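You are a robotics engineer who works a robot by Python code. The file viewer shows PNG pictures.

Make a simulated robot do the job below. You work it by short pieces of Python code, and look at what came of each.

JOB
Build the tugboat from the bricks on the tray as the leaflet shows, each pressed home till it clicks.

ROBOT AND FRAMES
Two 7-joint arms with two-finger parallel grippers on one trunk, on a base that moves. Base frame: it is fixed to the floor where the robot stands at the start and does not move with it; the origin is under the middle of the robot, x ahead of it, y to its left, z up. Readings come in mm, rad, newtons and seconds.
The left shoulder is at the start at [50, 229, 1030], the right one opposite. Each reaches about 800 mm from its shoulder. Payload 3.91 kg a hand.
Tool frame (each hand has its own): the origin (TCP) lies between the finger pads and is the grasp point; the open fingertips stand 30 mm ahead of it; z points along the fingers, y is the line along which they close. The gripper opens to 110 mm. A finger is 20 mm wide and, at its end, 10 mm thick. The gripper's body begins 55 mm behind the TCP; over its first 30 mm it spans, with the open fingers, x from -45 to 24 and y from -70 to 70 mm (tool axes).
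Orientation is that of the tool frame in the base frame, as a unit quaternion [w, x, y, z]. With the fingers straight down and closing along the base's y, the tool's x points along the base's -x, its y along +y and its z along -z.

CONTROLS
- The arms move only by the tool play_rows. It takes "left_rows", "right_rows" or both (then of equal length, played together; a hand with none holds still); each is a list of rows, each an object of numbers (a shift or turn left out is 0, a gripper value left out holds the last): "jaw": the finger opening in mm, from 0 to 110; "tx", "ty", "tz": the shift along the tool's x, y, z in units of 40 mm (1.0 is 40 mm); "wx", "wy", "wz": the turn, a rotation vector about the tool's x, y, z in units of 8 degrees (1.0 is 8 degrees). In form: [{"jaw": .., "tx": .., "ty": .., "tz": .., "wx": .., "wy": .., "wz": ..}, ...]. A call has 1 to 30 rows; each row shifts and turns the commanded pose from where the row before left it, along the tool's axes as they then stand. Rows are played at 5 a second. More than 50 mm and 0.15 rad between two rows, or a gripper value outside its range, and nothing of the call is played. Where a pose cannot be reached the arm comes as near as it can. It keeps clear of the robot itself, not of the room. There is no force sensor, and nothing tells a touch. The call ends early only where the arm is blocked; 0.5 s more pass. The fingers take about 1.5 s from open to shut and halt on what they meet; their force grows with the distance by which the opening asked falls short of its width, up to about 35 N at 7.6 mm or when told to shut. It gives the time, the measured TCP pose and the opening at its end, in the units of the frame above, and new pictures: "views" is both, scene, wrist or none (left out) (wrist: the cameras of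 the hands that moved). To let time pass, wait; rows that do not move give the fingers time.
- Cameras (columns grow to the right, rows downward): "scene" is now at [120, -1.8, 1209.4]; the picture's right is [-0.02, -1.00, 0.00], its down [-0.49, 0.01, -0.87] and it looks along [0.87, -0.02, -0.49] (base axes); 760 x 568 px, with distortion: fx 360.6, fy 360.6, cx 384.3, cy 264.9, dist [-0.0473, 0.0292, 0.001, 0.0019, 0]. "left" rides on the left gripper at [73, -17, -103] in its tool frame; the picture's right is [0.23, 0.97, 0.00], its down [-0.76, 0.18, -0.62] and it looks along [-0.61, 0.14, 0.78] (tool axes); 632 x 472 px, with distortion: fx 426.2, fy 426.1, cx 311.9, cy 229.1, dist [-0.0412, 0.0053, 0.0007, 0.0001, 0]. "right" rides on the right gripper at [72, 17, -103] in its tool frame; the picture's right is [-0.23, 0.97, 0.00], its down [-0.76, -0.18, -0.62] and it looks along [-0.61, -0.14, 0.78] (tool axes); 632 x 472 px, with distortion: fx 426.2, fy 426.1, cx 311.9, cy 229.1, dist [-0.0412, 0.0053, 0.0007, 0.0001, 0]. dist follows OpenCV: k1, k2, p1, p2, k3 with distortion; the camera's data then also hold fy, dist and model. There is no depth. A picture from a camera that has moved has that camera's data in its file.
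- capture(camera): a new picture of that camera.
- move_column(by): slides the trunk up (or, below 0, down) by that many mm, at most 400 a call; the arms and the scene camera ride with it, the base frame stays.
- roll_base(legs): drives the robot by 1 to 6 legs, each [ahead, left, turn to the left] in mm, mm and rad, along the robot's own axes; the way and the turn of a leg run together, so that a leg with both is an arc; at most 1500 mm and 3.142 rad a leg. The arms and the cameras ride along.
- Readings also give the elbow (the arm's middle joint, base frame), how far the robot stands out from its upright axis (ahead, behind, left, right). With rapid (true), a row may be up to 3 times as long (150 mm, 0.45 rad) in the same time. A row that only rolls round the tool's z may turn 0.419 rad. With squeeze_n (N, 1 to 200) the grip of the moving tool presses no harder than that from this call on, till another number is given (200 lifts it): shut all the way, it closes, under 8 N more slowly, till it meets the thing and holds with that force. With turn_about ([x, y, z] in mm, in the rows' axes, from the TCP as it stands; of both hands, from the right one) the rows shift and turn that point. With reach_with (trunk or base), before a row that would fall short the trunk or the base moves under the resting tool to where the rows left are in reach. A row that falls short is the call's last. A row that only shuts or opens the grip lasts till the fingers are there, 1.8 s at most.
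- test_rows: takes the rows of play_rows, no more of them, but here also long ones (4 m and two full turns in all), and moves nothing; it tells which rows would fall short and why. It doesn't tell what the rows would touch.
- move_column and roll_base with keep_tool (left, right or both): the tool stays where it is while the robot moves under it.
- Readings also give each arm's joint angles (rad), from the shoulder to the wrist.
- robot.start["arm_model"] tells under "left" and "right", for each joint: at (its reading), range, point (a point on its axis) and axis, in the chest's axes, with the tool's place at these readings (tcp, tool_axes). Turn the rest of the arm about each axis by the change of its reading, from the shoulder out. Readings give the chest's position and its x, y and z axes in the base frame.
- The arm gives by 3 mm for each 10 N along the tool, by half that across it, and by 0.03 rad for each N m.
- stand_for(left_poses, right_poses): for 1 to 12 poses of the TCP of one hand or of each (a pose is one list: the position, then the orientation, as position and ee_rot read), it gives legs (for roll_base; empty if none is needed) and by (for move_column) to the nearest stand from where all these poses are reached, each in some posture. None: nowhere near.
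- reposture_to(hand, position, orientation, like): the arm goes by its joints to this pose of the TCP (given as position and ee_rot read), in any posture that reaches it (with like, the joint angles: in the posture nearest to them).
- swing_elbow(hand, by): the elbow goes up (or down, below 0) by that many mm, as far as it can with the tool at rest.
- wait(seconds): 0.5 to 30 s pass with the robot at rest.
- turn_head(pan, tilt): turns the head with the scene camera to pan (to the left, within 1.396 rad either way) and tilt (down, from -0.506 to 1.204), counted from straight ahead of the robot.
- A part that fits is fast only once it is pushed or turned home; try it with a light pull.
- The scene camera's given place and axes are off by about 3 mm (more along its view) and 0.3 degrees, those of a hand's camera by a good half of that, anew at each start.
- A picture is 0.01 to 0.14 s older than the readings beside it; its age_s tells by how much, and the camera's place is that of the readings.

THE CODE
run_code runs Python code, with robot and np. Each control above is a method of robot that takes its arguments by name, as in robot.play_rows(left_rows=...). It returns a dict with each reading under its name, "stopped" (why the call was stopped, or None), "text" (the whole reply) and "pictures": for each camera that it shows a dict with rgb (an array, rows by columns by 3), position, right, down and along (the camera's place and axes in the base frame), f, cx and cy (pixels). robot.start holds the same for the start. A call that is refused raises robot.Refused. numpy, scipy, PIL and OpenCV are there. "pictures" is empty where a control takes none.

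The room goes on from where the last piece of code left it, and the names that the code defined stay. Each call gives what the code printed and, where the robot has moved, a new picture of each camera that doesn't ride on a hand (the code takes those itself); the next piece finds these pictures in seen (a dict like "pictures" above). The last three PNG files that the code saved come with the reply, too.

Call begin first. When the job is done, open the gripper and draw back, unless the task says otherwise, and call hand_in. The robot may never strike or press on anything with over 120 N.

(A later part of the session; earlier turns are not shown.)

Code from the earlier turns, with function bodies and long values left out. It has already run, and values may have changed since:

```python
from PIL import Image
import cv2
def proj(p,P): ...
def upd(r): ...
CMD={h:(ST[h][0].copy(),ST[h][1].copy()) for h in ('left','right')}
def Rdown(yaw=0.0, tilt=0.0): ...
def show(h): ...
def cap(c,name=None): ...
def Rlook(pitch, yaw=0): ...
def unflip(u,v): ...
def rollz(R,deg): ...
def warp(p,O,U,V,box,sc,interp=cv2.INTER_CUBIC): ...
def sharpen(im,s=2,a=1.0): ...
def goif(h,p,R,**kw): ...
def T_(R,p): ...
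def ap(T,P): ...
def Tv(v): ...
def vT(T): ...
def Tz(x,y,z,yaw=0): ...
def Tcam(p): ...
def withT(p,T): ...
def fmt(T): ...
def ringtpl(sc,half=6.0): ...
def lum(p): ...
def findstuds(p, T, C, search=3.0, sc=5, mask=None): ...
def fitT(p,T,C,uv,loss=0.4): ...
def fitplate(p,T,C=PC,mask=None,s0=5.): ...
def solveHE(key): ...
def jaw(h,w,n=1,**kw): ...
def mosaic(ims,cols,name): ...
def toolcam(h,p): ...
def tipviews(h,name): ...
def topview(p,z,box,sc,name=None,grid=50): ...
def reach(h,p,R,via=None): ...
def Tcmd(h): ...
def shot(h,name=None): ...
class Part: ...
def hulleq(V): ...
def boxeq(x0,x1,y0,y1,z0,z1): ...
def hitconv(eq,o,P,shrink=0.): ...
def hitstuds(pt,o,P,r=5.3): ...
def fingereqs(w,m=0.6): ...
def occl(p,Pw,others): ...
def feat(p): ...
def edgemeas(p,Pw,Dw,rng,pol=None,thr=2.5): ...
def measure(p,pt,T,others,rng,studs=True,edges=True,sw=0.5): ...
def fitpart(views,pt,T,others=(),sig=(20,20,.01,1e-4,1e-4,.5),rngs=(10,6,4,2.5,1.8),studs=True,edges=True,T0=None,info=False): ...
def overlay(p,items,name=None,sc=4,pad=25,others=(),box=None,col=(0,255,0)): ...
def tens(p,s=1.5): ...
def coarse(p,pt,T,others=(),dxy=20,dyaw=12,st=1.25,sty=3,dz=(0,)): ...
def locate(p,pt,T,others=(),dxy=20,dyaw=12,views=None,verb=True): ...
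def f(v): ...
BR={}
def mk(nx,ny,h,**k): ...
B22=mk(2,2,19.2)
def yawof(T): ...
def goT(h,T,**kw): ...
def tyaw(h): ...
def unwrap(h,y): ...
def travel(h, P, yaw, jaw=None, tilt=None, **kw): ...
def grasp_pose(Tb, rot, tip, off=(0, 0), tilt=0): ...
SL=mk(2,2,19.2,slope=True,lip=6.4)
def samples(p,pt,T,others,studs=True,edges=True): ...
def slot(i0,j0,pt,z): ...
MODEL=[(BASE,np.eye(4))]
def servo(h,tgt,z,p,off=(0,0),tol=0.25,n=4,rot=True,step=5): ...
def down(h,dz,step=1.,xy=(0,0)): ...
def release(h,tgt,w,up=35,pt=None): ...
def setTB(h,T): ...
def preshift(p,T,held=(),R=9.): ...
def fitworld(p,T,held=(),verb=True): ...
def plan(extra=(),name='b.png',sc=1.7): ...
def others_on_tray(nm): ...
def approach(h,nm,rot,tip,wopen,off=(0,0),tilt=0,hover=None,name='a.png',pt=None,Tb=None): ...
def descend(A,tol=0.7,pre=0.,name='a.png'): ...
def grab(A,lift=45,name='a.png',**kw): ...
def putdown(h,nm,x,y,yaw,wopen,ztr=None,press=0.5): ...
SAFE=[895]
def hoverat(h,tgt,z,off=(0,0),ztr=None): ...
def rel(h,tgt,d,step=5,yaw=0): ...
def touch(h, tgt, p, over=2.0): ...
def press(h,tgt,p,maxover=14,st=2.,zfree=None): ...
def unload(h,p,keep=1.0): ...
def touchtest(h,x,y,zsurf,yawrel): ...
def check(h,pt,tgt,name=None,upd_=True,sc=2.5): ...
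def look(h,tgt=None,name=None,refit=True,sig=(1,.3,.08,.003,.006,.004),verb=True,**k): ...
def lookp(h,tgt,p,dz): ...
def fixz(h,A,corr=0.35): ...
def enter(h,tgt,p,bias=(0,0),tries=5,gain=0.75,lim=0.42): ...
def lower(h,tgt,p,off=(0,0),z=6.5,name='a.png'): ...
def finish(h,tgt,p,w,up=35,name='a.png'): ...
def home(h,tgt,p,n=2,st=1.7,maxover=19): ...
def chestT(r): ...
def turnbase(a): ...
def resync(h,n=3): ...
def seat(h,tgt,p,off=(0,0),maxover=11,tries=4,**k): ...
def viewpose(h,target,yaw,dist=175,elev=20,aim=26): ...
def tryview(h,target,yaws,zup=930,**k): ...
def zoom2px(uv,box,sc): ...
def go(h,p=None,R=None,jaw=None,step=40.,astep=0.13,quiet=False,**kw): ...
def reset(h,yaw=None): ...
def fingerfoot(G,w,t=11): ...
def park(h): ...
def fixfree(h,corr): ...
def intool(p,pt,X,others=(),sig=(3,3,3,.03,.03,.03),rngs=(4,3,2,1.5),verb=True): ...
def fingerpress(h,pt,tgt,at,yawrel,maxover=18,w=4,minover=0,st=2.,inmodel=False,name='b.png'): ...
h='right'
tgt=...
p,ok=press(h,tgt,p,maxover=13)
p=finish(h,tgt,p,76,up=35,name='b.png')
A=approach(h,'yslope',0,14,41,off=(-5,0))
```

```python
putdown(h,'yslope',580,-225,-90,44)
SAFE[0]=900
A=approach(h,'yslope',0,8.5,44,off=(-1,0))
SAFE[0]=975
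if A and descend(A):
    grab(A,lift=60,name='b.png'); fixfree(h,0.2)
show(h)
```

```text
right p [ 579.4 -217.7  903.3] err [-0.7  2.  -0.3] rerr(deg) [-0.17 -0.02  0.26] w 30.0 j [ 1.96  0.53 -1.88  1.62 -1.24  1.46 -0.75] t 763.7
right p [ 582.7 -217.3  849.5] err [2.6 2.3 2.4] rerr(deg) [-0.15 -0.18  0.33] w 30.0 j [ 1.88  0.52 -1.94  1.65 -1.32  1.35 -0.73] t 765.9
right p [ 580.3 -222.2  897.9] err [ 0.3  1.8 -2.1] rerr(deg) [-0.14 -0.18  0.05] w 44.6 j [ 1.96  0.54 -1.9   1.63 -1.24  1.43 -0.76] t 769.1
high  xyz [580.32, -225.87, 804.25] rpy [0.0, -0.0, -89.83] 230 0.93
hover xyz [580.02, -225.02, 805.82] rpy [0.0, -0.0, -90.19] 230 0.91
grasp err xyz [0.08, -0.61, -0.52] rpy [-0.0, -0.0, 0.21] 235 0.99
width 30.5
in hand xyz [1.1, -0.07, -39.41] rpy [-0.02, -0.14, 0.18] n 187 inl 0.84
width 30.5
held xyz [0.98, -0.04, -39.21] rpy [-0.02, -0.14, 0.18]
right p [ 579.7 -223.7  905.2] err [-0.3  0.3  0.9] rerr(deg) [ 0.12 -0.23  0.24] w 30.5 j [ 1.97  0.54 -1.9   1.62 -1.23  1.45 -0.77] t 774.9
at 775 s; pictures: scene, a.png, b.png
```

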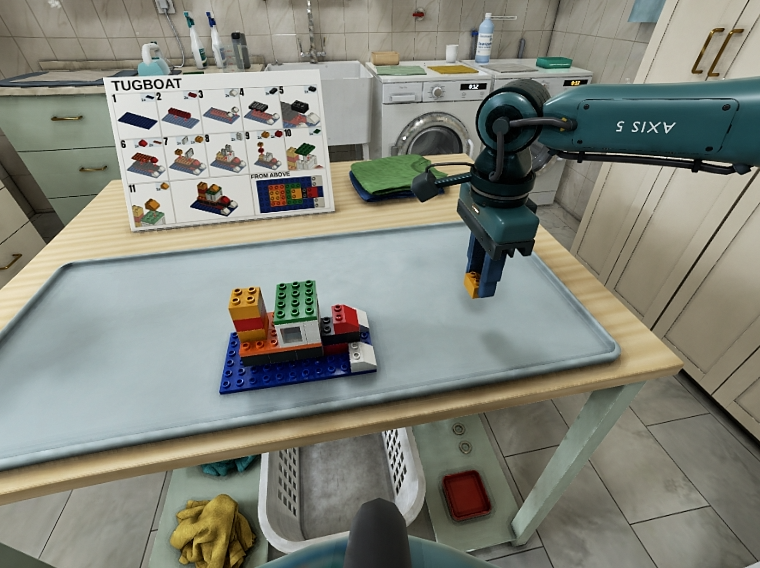

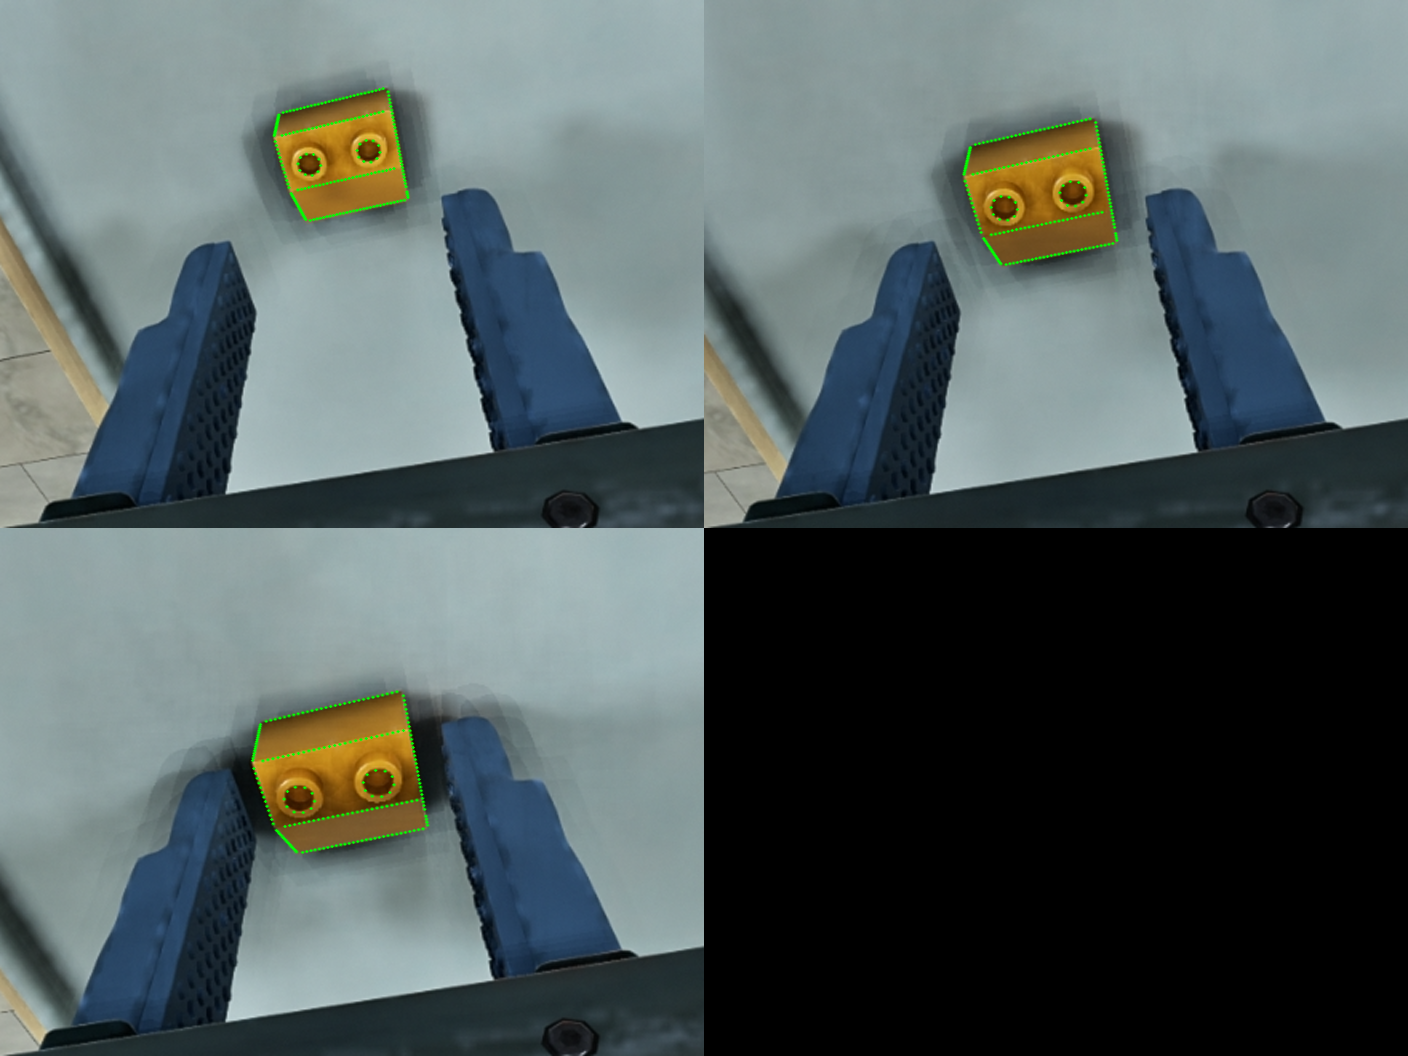

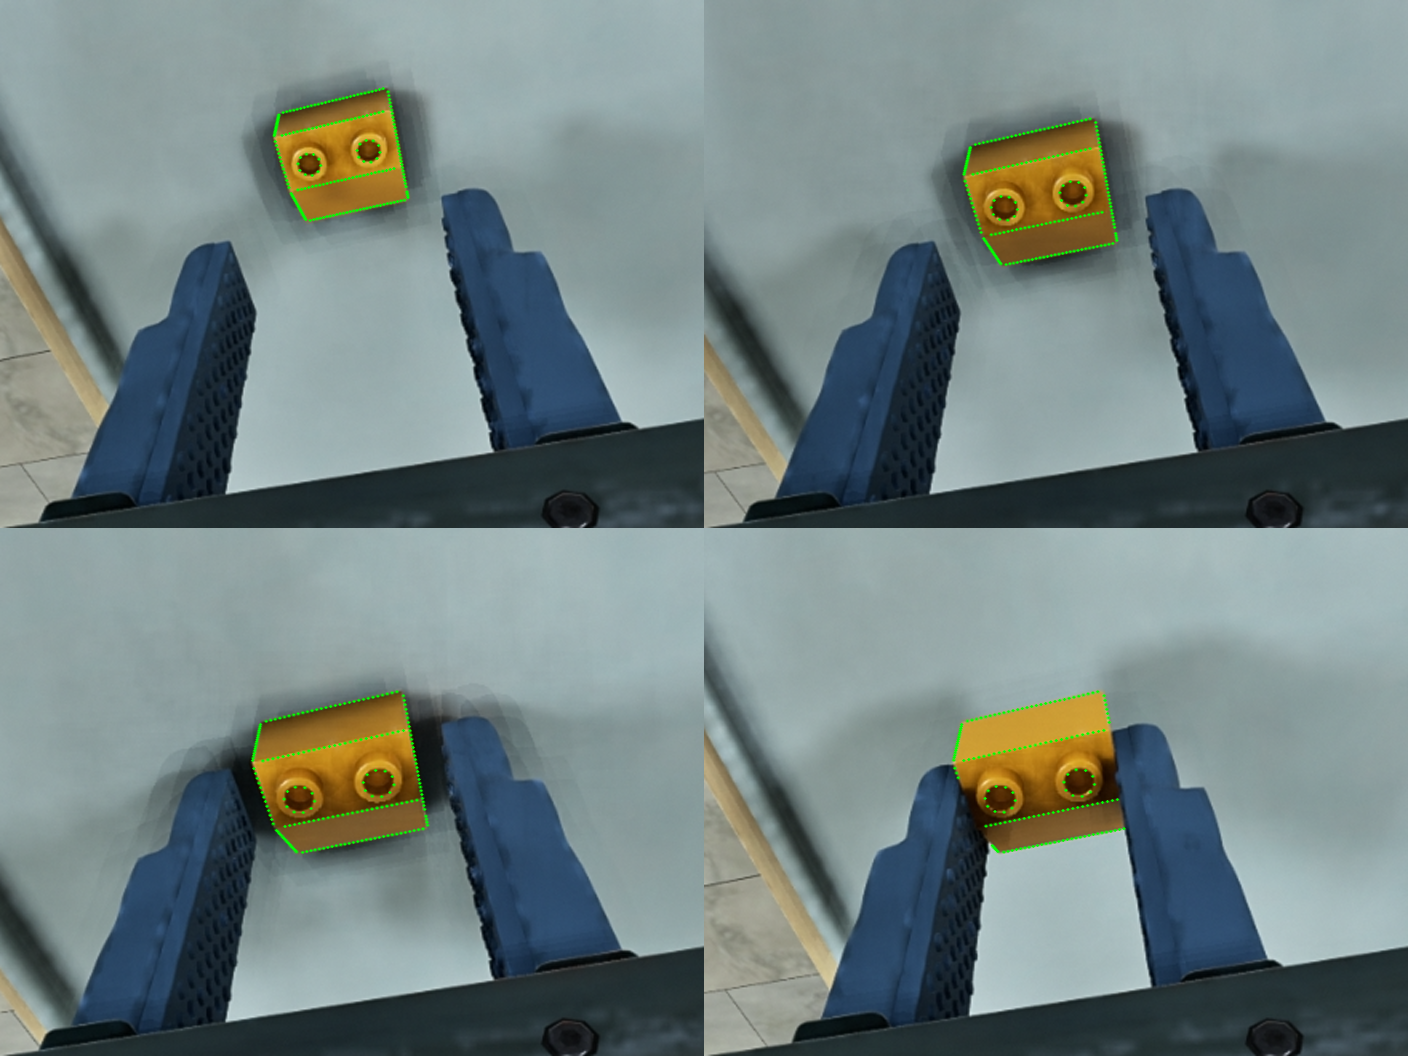

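```python
im=seen['scene']['rgb']
Image.fromarray(im[165:235,120:340]).resize((1540,490),Image.LANCZOS).save('c.png')
tgt=slot(6,2,SL,96.0); print(fmt(tgt))
p=hoverat(h,tgt,14)
import glob; print(sorted(glob.glob('*.png')))
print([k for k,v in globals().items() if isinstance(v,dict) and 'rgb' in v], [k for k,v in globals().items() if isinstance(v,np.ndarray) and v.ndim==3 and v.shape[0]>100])
```

```text
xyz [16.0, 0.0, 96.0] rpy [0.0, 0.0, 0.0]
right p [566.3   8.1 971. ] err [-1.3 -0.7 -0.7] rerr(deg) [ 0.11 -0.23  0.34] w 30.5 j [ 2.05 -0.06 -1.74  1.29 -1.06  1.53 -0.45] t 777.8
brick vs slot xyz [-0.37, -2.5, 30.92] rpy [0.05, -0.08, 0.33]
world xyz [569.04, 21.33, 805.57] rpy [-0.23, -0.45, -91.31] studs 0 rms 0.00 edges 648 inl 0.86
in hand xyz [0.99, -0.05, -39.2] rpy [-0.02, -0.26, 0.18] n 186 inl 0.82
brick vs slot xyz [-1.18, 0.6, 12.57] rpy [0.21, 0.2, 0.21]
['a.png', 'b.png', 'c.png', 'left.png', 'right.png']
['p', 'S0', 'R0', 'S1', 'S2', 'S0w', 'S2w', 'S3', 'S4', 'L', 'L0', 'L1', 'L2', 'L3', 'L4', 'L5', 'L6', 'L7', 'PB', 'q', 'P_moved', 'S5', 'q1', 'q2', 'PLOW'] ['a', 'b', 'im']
at 779 s; pictures: scene, c.png, a.png
```

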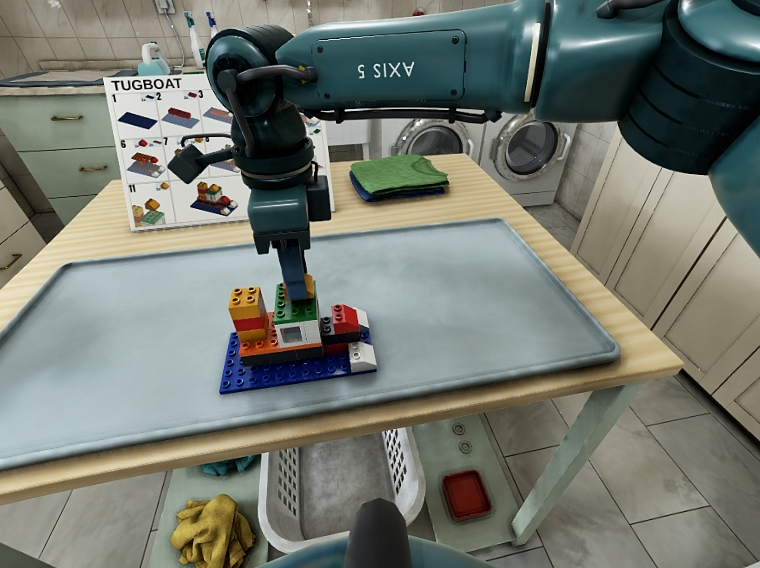

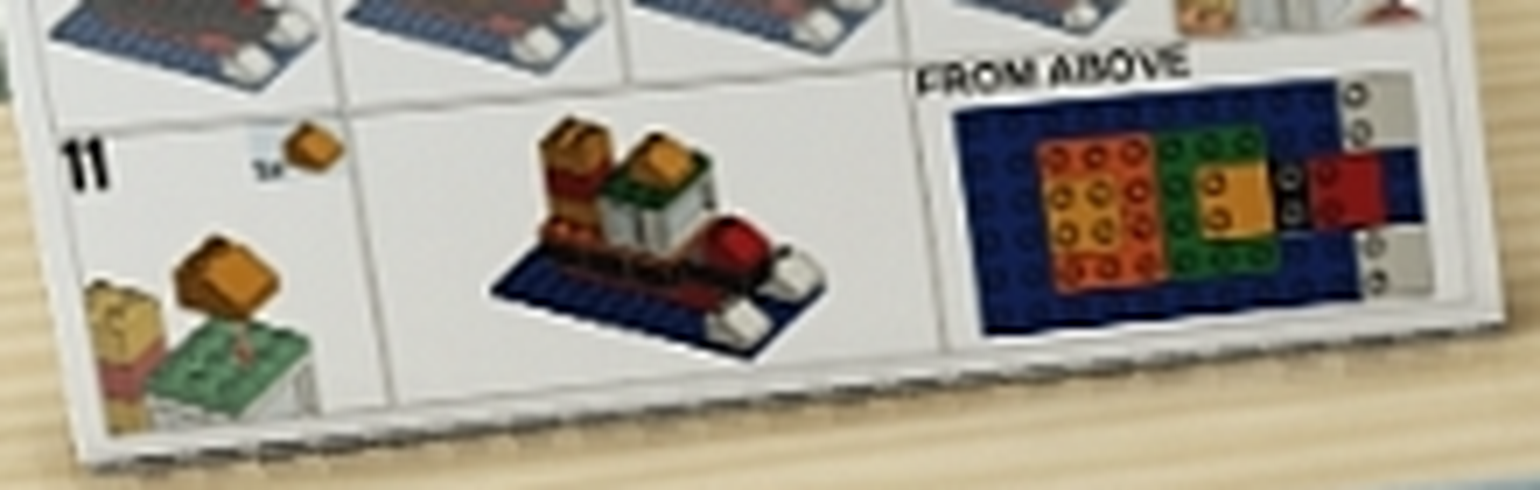

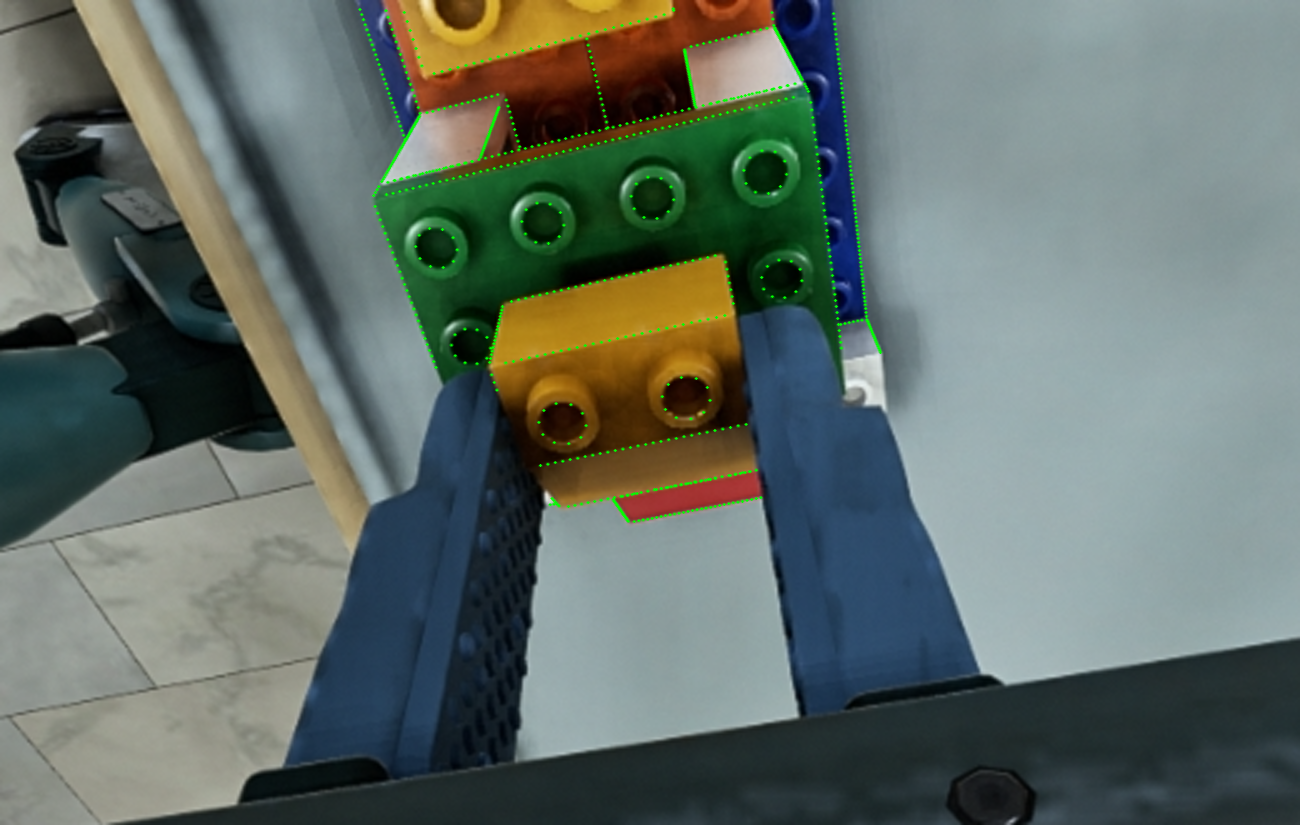

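```python
p,ok=seat(h,tgt,p,maxover=9,bias=(0.1,0)); print(ok)
```

```text
world xyz [569.7, 21.2, 805.07] rpy [-0.21, -0.17, -91.65] studs 0 rms 0.00 edges 714 inl 0.94
in hand xyz [0.99, -0.05, -39.19] rpy [0.0, -0.3, 0.15] n 186 inl 0.81
brick vs slot xyz [-0.66, -0.52, 7.08] rpy [0.21, -0.13, 0.32]
brick vs slot xyz [0.58, 0.51, 5.99] rpy [0.21, -0.18, -0.25]
brick vs slot xyz [-0.32, -0.24, 5.66] rpy [0.19, -0.22, -0.21]
 touch: brick vs slot xyz [-0.0, 0.05, 3.85] rpy [0.25, -0.33, -0.1]
entered
brick vs slot xyz [-0.03, 0.06, 3.92] rpy [0.3, -0.46, -0.08]
     overtravel 3.6 X xyz [0.98, -0.0, -39.06] rpy [-0.01, -0.74, 0.21]
brick vs slot xyz [-0.04, 0.06, 3.65] rpy [0.37, -0.36, -0.12]
     overtravel 5.3 X xyz [0.98, -0.01, -39.06] rpy [-0.02, -0.69, 0.21]
brick vs slot xyz [-0.03, 0.07, 1.82] rpy [0.38, -0.51, -0.15]
     overtravel 5.5 X xyz [1.0, -0.0, -39.04] rpy [-0.01, -0.82, 0.2]
brick vs slot xyz [-0.04, 0.09, 0.8] rpy [0.37, -0.55, -0.13]
     overtravel 6.5 X xyz [1.0, -0.0, -39.03] rpy [-0.01, -0.85, 0.2]
down True
brick vs slot xyz [-0.03, 0.09, 0.8] rpy [0.37, -0.59, -0.14]
     overtravel 8.1 X xyz [1.0, -0.0, -39.03] rpy [-0.01, -0.87, 0.19]
brick vs slot xyz [-0.03, 0.08, 0.75] rpy [0.38, -0.63, -0.17]
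     overtravel 9.8 X xyz [1.0, -0.0, -39.02] rpy [-0.01, -0.87, 0.19]
True
at 786 s; pictures: scene, a.png, b.png
```

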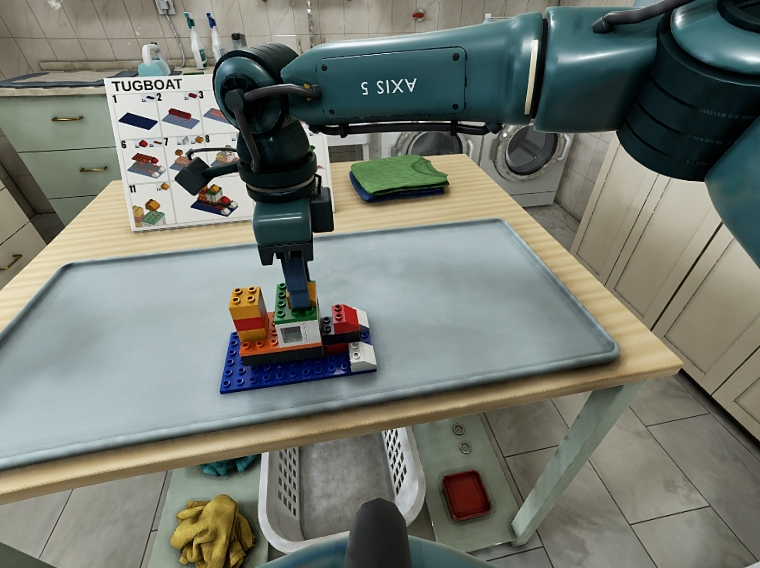

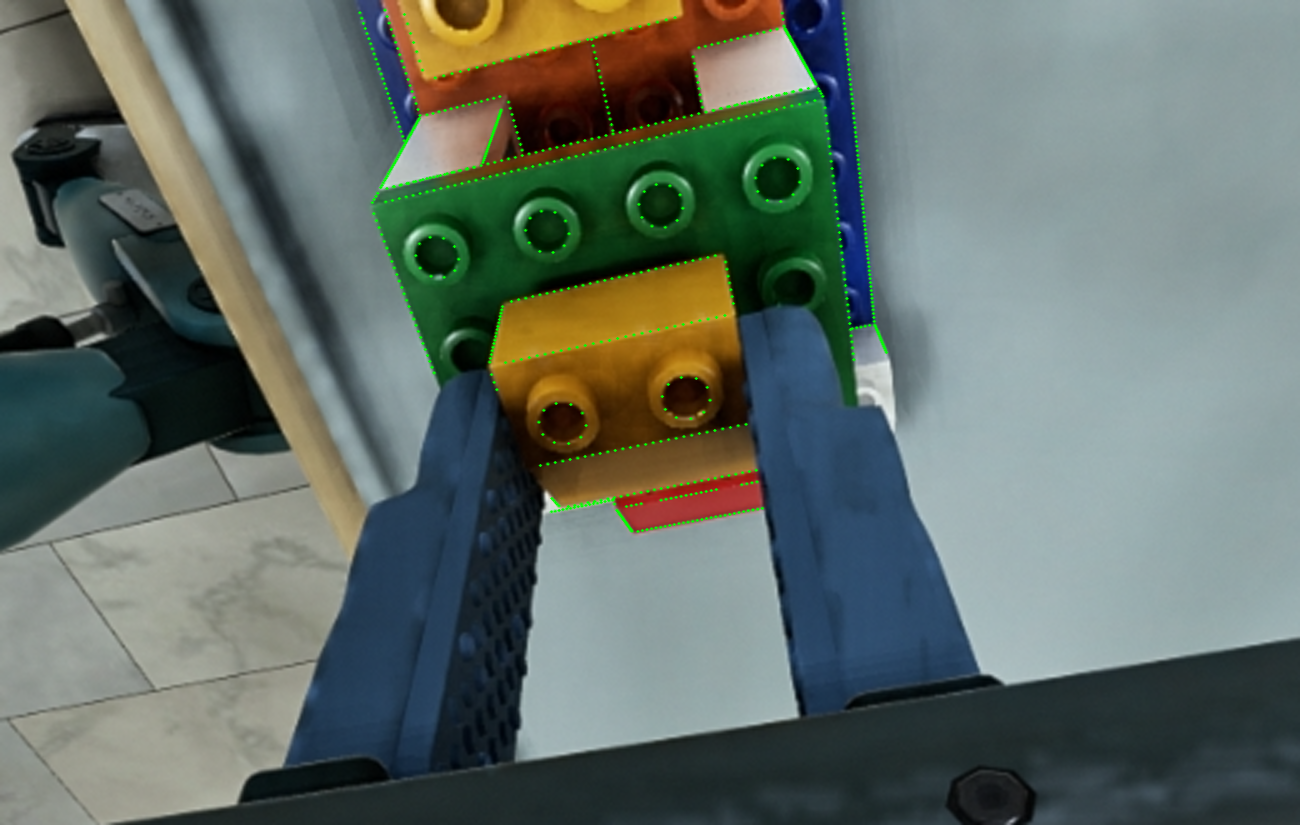

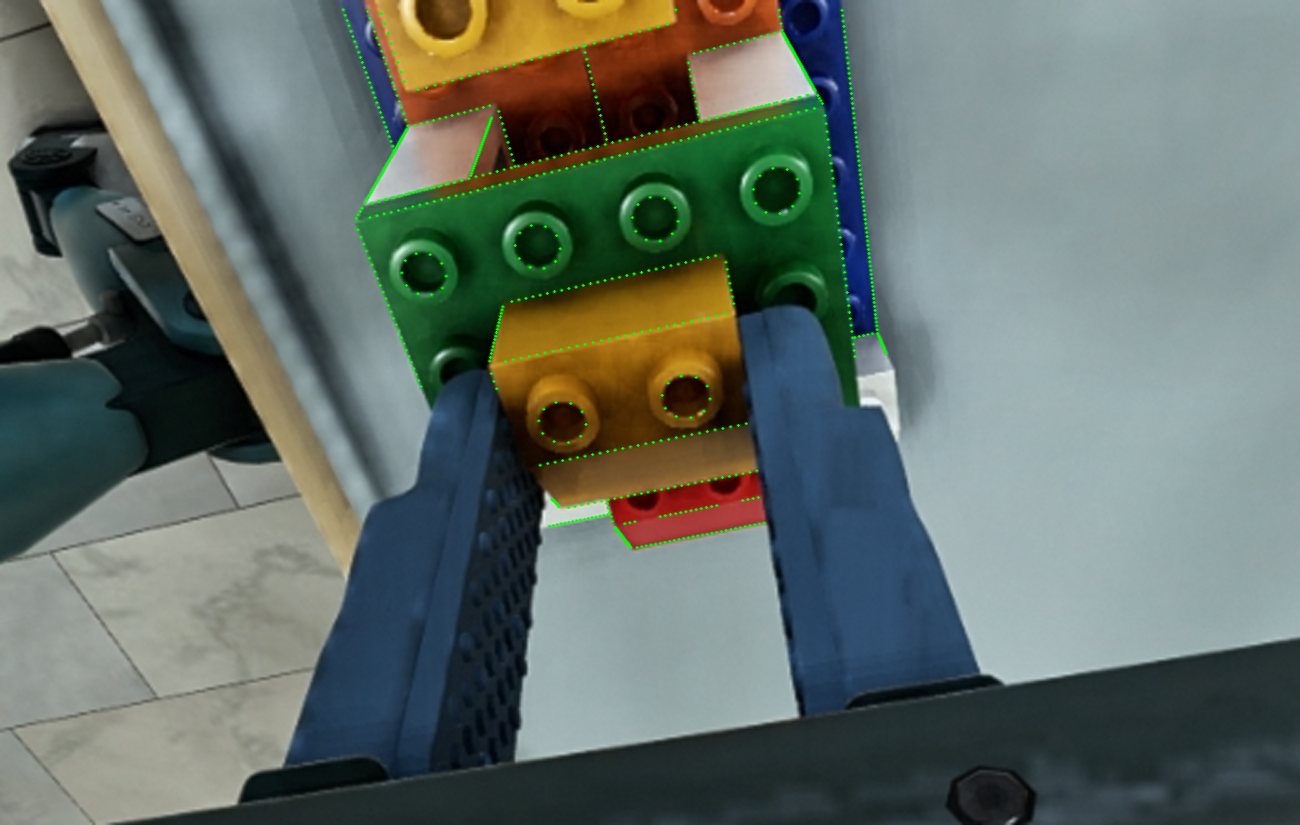

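```python
p=home(h,tgt,p,n=2)
p=finish(h,tgt,p,42,up=30,name='b.png')
print(len(MODEL),BR.keys())
```

```text
brick vs slot xyz [-0.02, 0.08, 0.69] rpy [0.39, -0.66, -0.18]
     overtravel 11.4 X xyz [1.0, -0.0, -39.02] rpy [-0.01, -0.87, 0.19]
brick vs slot xyz [-0.02, 0.07, 0.69] rpy [0.39, -0.64, -0.18]
     overtravel 13.1 X xyz [1.0, -0.0, -39.02] rpy [-0.01, -0.87, 0.19]
world xyz [568.86, 21.7, 804.59] rpy [-0.35, -0.25, -91.38] studs 0 rms 0.00 edges 951 inl 0.94
placed vs slot xyz [0.0, 0.01, 0.81] rpy [0.23, -0.56, -0.03] n 234 inl 0.99
20 dict_keys([])
at 790 s; pictures: scene, b.png
```

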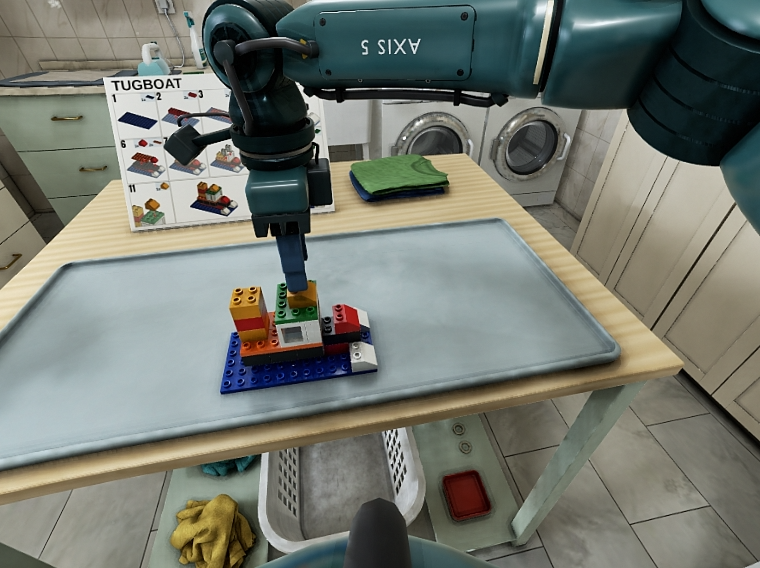

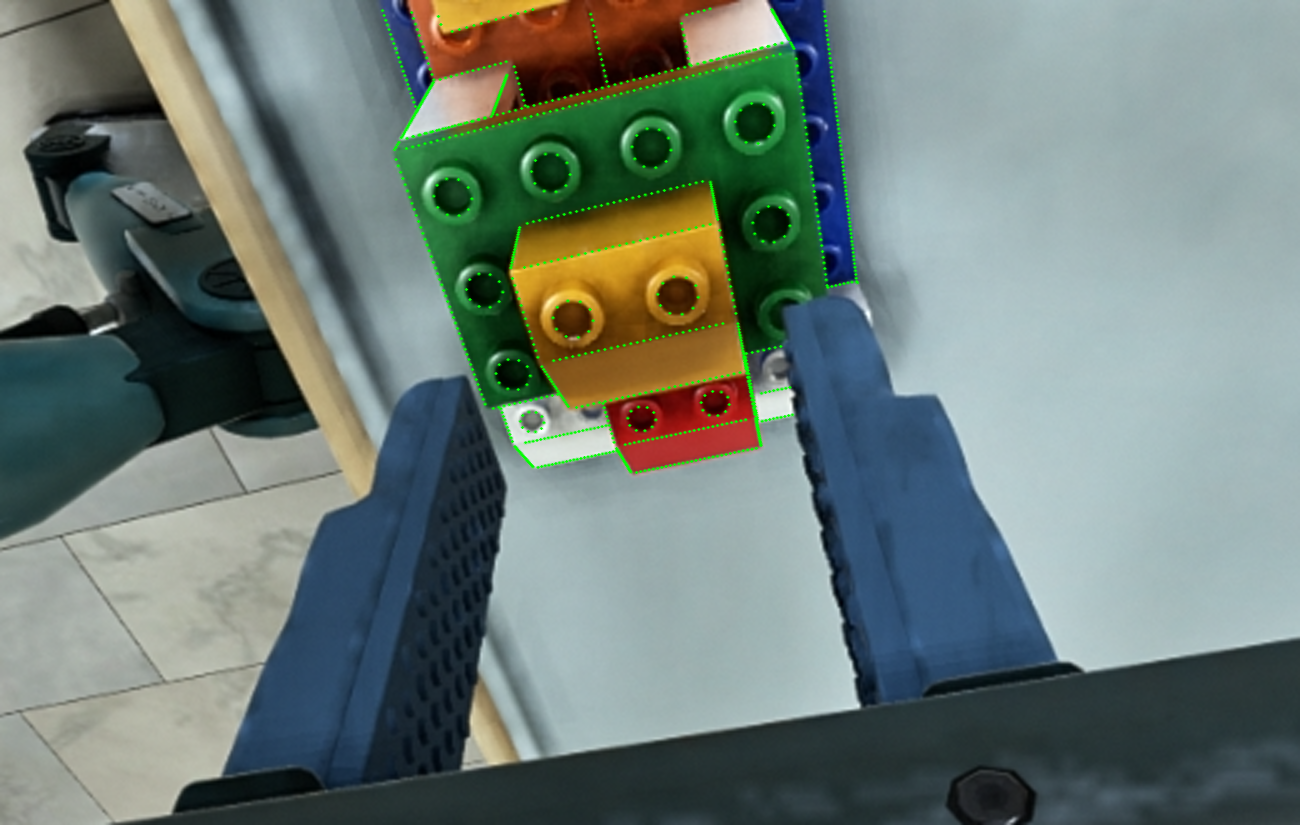

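```python
g1=fingerpress(h,SL,tgt,(8,0),0,maxover=9,minover=5,inmodel=True,name='a.png')
go(h,CMD[h][0]+[0,0,8],step=6,quiet=True)
g2=fingerpress(h,B22,slot(2,2,B22,89.6),(-48,0),0,maxover=8,minover=5,inmodel=True,name='b.png')
go(h,[CMD[h][0][0],CMD[h][0][1],980],step=10)
print(g1,g2)
```

```text
tip xy 7.9 -0.5  gap 6.15  overtravel 0.0
tip xy 7.4 -0.4  gap 4.74  overtravel 1.2
tip xy 7.3 -0.3  gap 2.01  overtravel 0.5
tip xy 7.3 -0.3  gap 0.83  overtravel 1.3
tip xy 7.2 -0.4  gap 0.08  overtravel 2.6
tip xy 7.2 -0.4  gap 0.04  overtravel 4.5
tip xy 7.2 -0.4  gap 0.02  overtravel 6.5
tip xy -48.2 -1.8  gap 5.51  overtravel 0.0
tip xy -48.8 -0.7  gap 4.17  overtravel 0.7
tip xy -47.8 -0.7  gap 2.69  overtravel 1.1
tip xy -48.0 -1.3  gap 0.05  overtravel 0.5
tip xy -48.1 -1.4  gap -0.09  overtravel 2.3
tip xy -48.1 -1.4  gap -0.15  overtravel 4.2
tip xy -48.1 -1.4  gap -0.21  overtravel 6.1
right p [570.1  71.4 979. ] err [ 0.7  2.2 -1. ] rerr(deg) [ 0.11 -0.23  0.03] w 4.8 j [ 2.06 -0.27 -1.72  1.05 -1.02  1.57 -0.47] t 807.9
0.019188596703663796 -0.2126905732420783
at 808 s; pictures: scene, a.png, b.png
```

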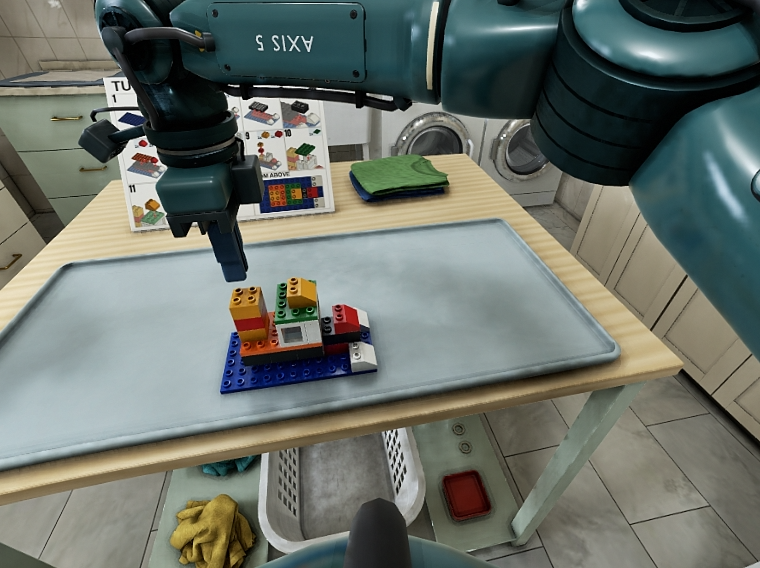

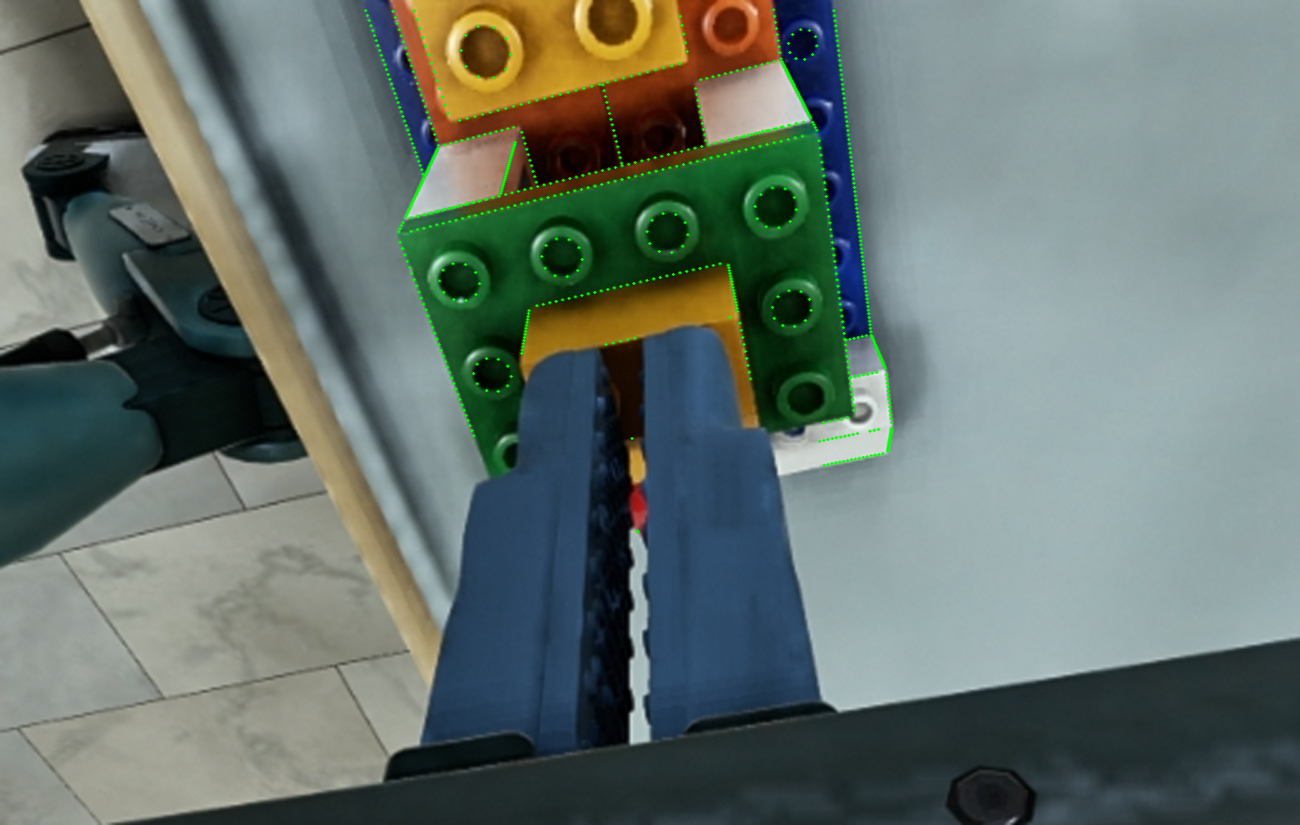

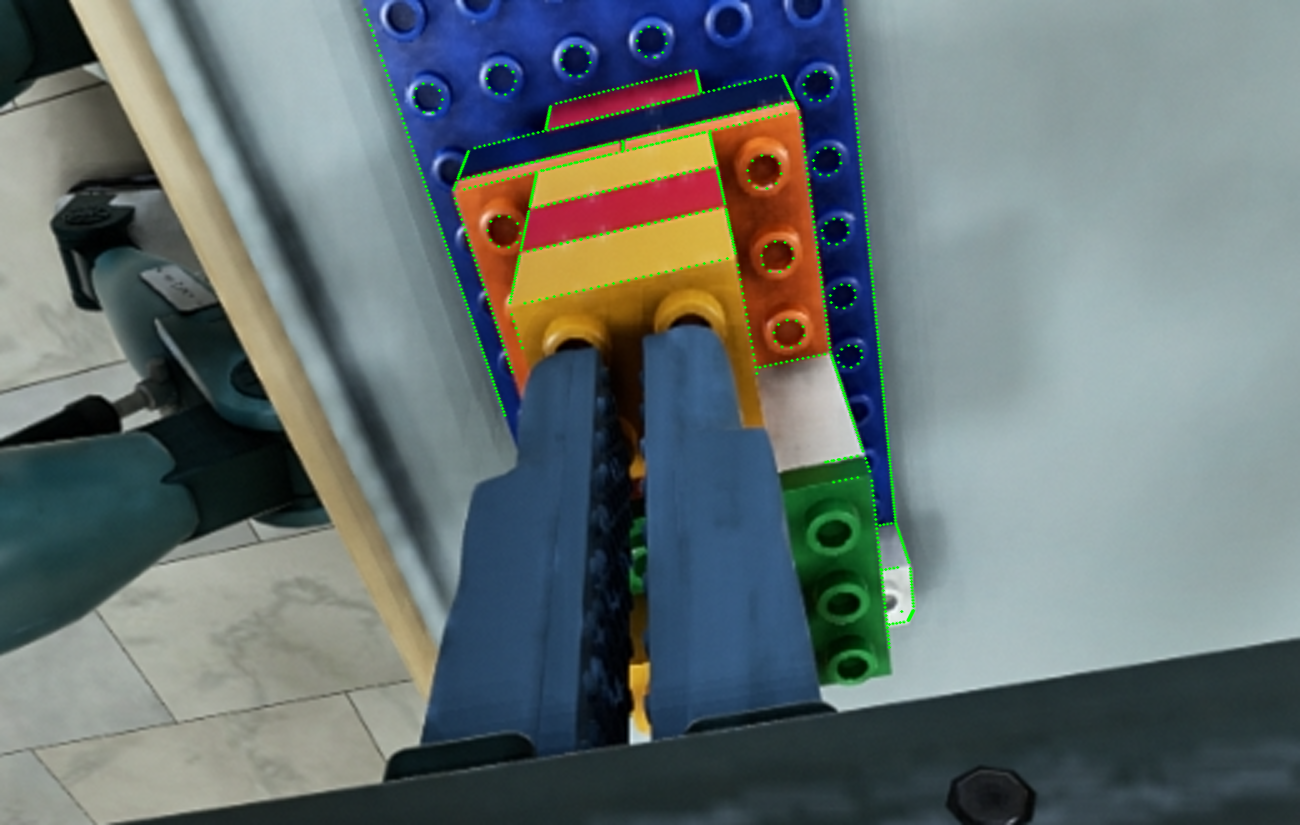

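```python
travel(h,[520,-230,985],-60,jaw=100)
V=tryview(h,[568,10,855],[50,40,30,60,20],zup=985,dist=270,elev=22,aim=30)
if V:
    P,R,yw=V
    print('tips',[(P+R@np.array([0,s*60,30])).round(0) for s in (-1,1)],'body',[(P+R@np.array([x,s*70,z])).round(0) for s in (-1,1) for x,z in ((-45,-55),(-45,-85),(-50,-220))])
```

```text
right p [ 519.3 -231.9  983.7] err [-0.7 -1.9 -1.3] rerr(deg) [ 0.3  -0.49  0.37] w 99.6 j [ 2.07  0.69 -1.71  1.8  -1.16  1.64 -1.19] t 809.9
50 [ 497. -100.  921.] [ 407. -182.  956.] every row is in reach
tips [array([ 554., -125.,  897.]), array([463., -48., 897.])] body [array([ 551., -144.,  992.]), array([ 539., -158., 1015.]), array([ 488., -219., 1125.]), array([444., -54., 992.]), array([ 432.,  -68., 1015.]), array([ 381., -129., 1125.])]
at 810 s; pictures: scene
```

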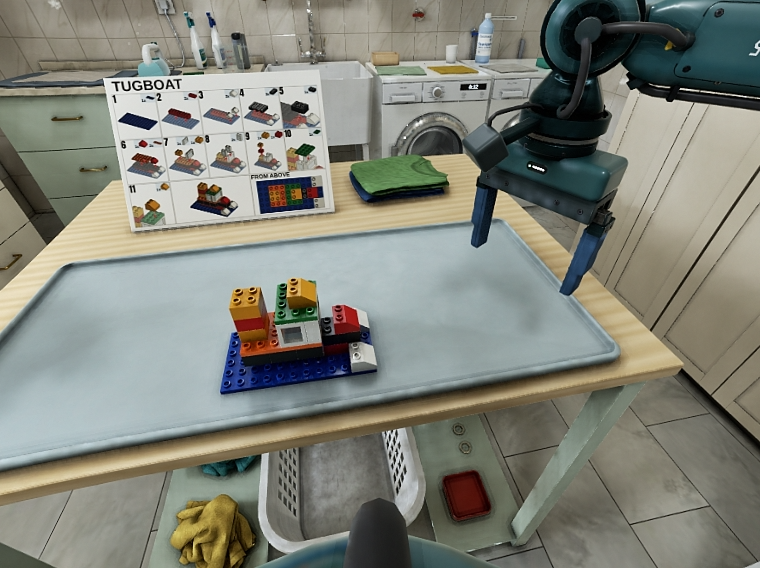

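```python
travel(h,[P[0],P[1],985],yw)
go(h,[P[0],P[1],985],R,astep=0.1); go(h,P,R,step=12)
q=shot(h); PV1=q
Image.fromarray(q['rgb']).resize((1580,1180),Image.LANCZOS).save('a.png')
go(h,[P[0],P[1],985],R,step=15,quiet=True); go(h,[P[0],P[1],985],Rdown(yw),astep=0.1)
ims=[globals()[k]['rgb'] for k in ['L0','L1','L2','L3','L4','L5','L6','L7']]
print([i.shape for i in ims])
Image.fromarray(np.vstack([np.hstack([cv2.resize(i,(474,354)) for i in ims[:4]]),np.hstack([cv2.resize(i,(474,354)) for i in ims[4:]])])).save('b.png')
```

```text
right p [495.1 -98.6 981.7] err [-1.5  1.7 -3.3] rerr(deg) [-0.19 -0.13  0.17] w 99.6 j [ 1.91  0.35 -1.46  1.79 -1.21  1.71 -2.73] t 813.3
right p [ 497.  -100.   983.2] err [ 0.4  0.3 -1.8] rerr(deg) [ 0.13 -0.27  0.24] w 99.6 j [ 1.74  0.73 -1.34  2.22 -1.57  1.17 -2.65] t 815.2
right p [ 496.2 -100.1  918.3] err [-0.4  0.2 -2.5] rerr(deg) [ 0.08 -0.13  0.12] w 99.6 j [ 1.62  0.75 -1.45  2.28 -1.76  1.08 -2.61] t 816.8
right p [496.8 -99.3 983.8] err [ 0.2  1.  -1.2] rerr(deg) [ 0.03 -0.25  0.38] w 99.6 j [ 1.91  0.36 -1.46  1.8  -1.21  1.71 -2.74] t 820.1
[(472, 632, 3), (472, 632, 3), (472, 632, 3), (472, 632, 3), (472, 632, 3), (472, 632, 3), (472, 632, 3), (472, 632, 3)]
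at 820 s; pictures: scene, a.png, b.png
```

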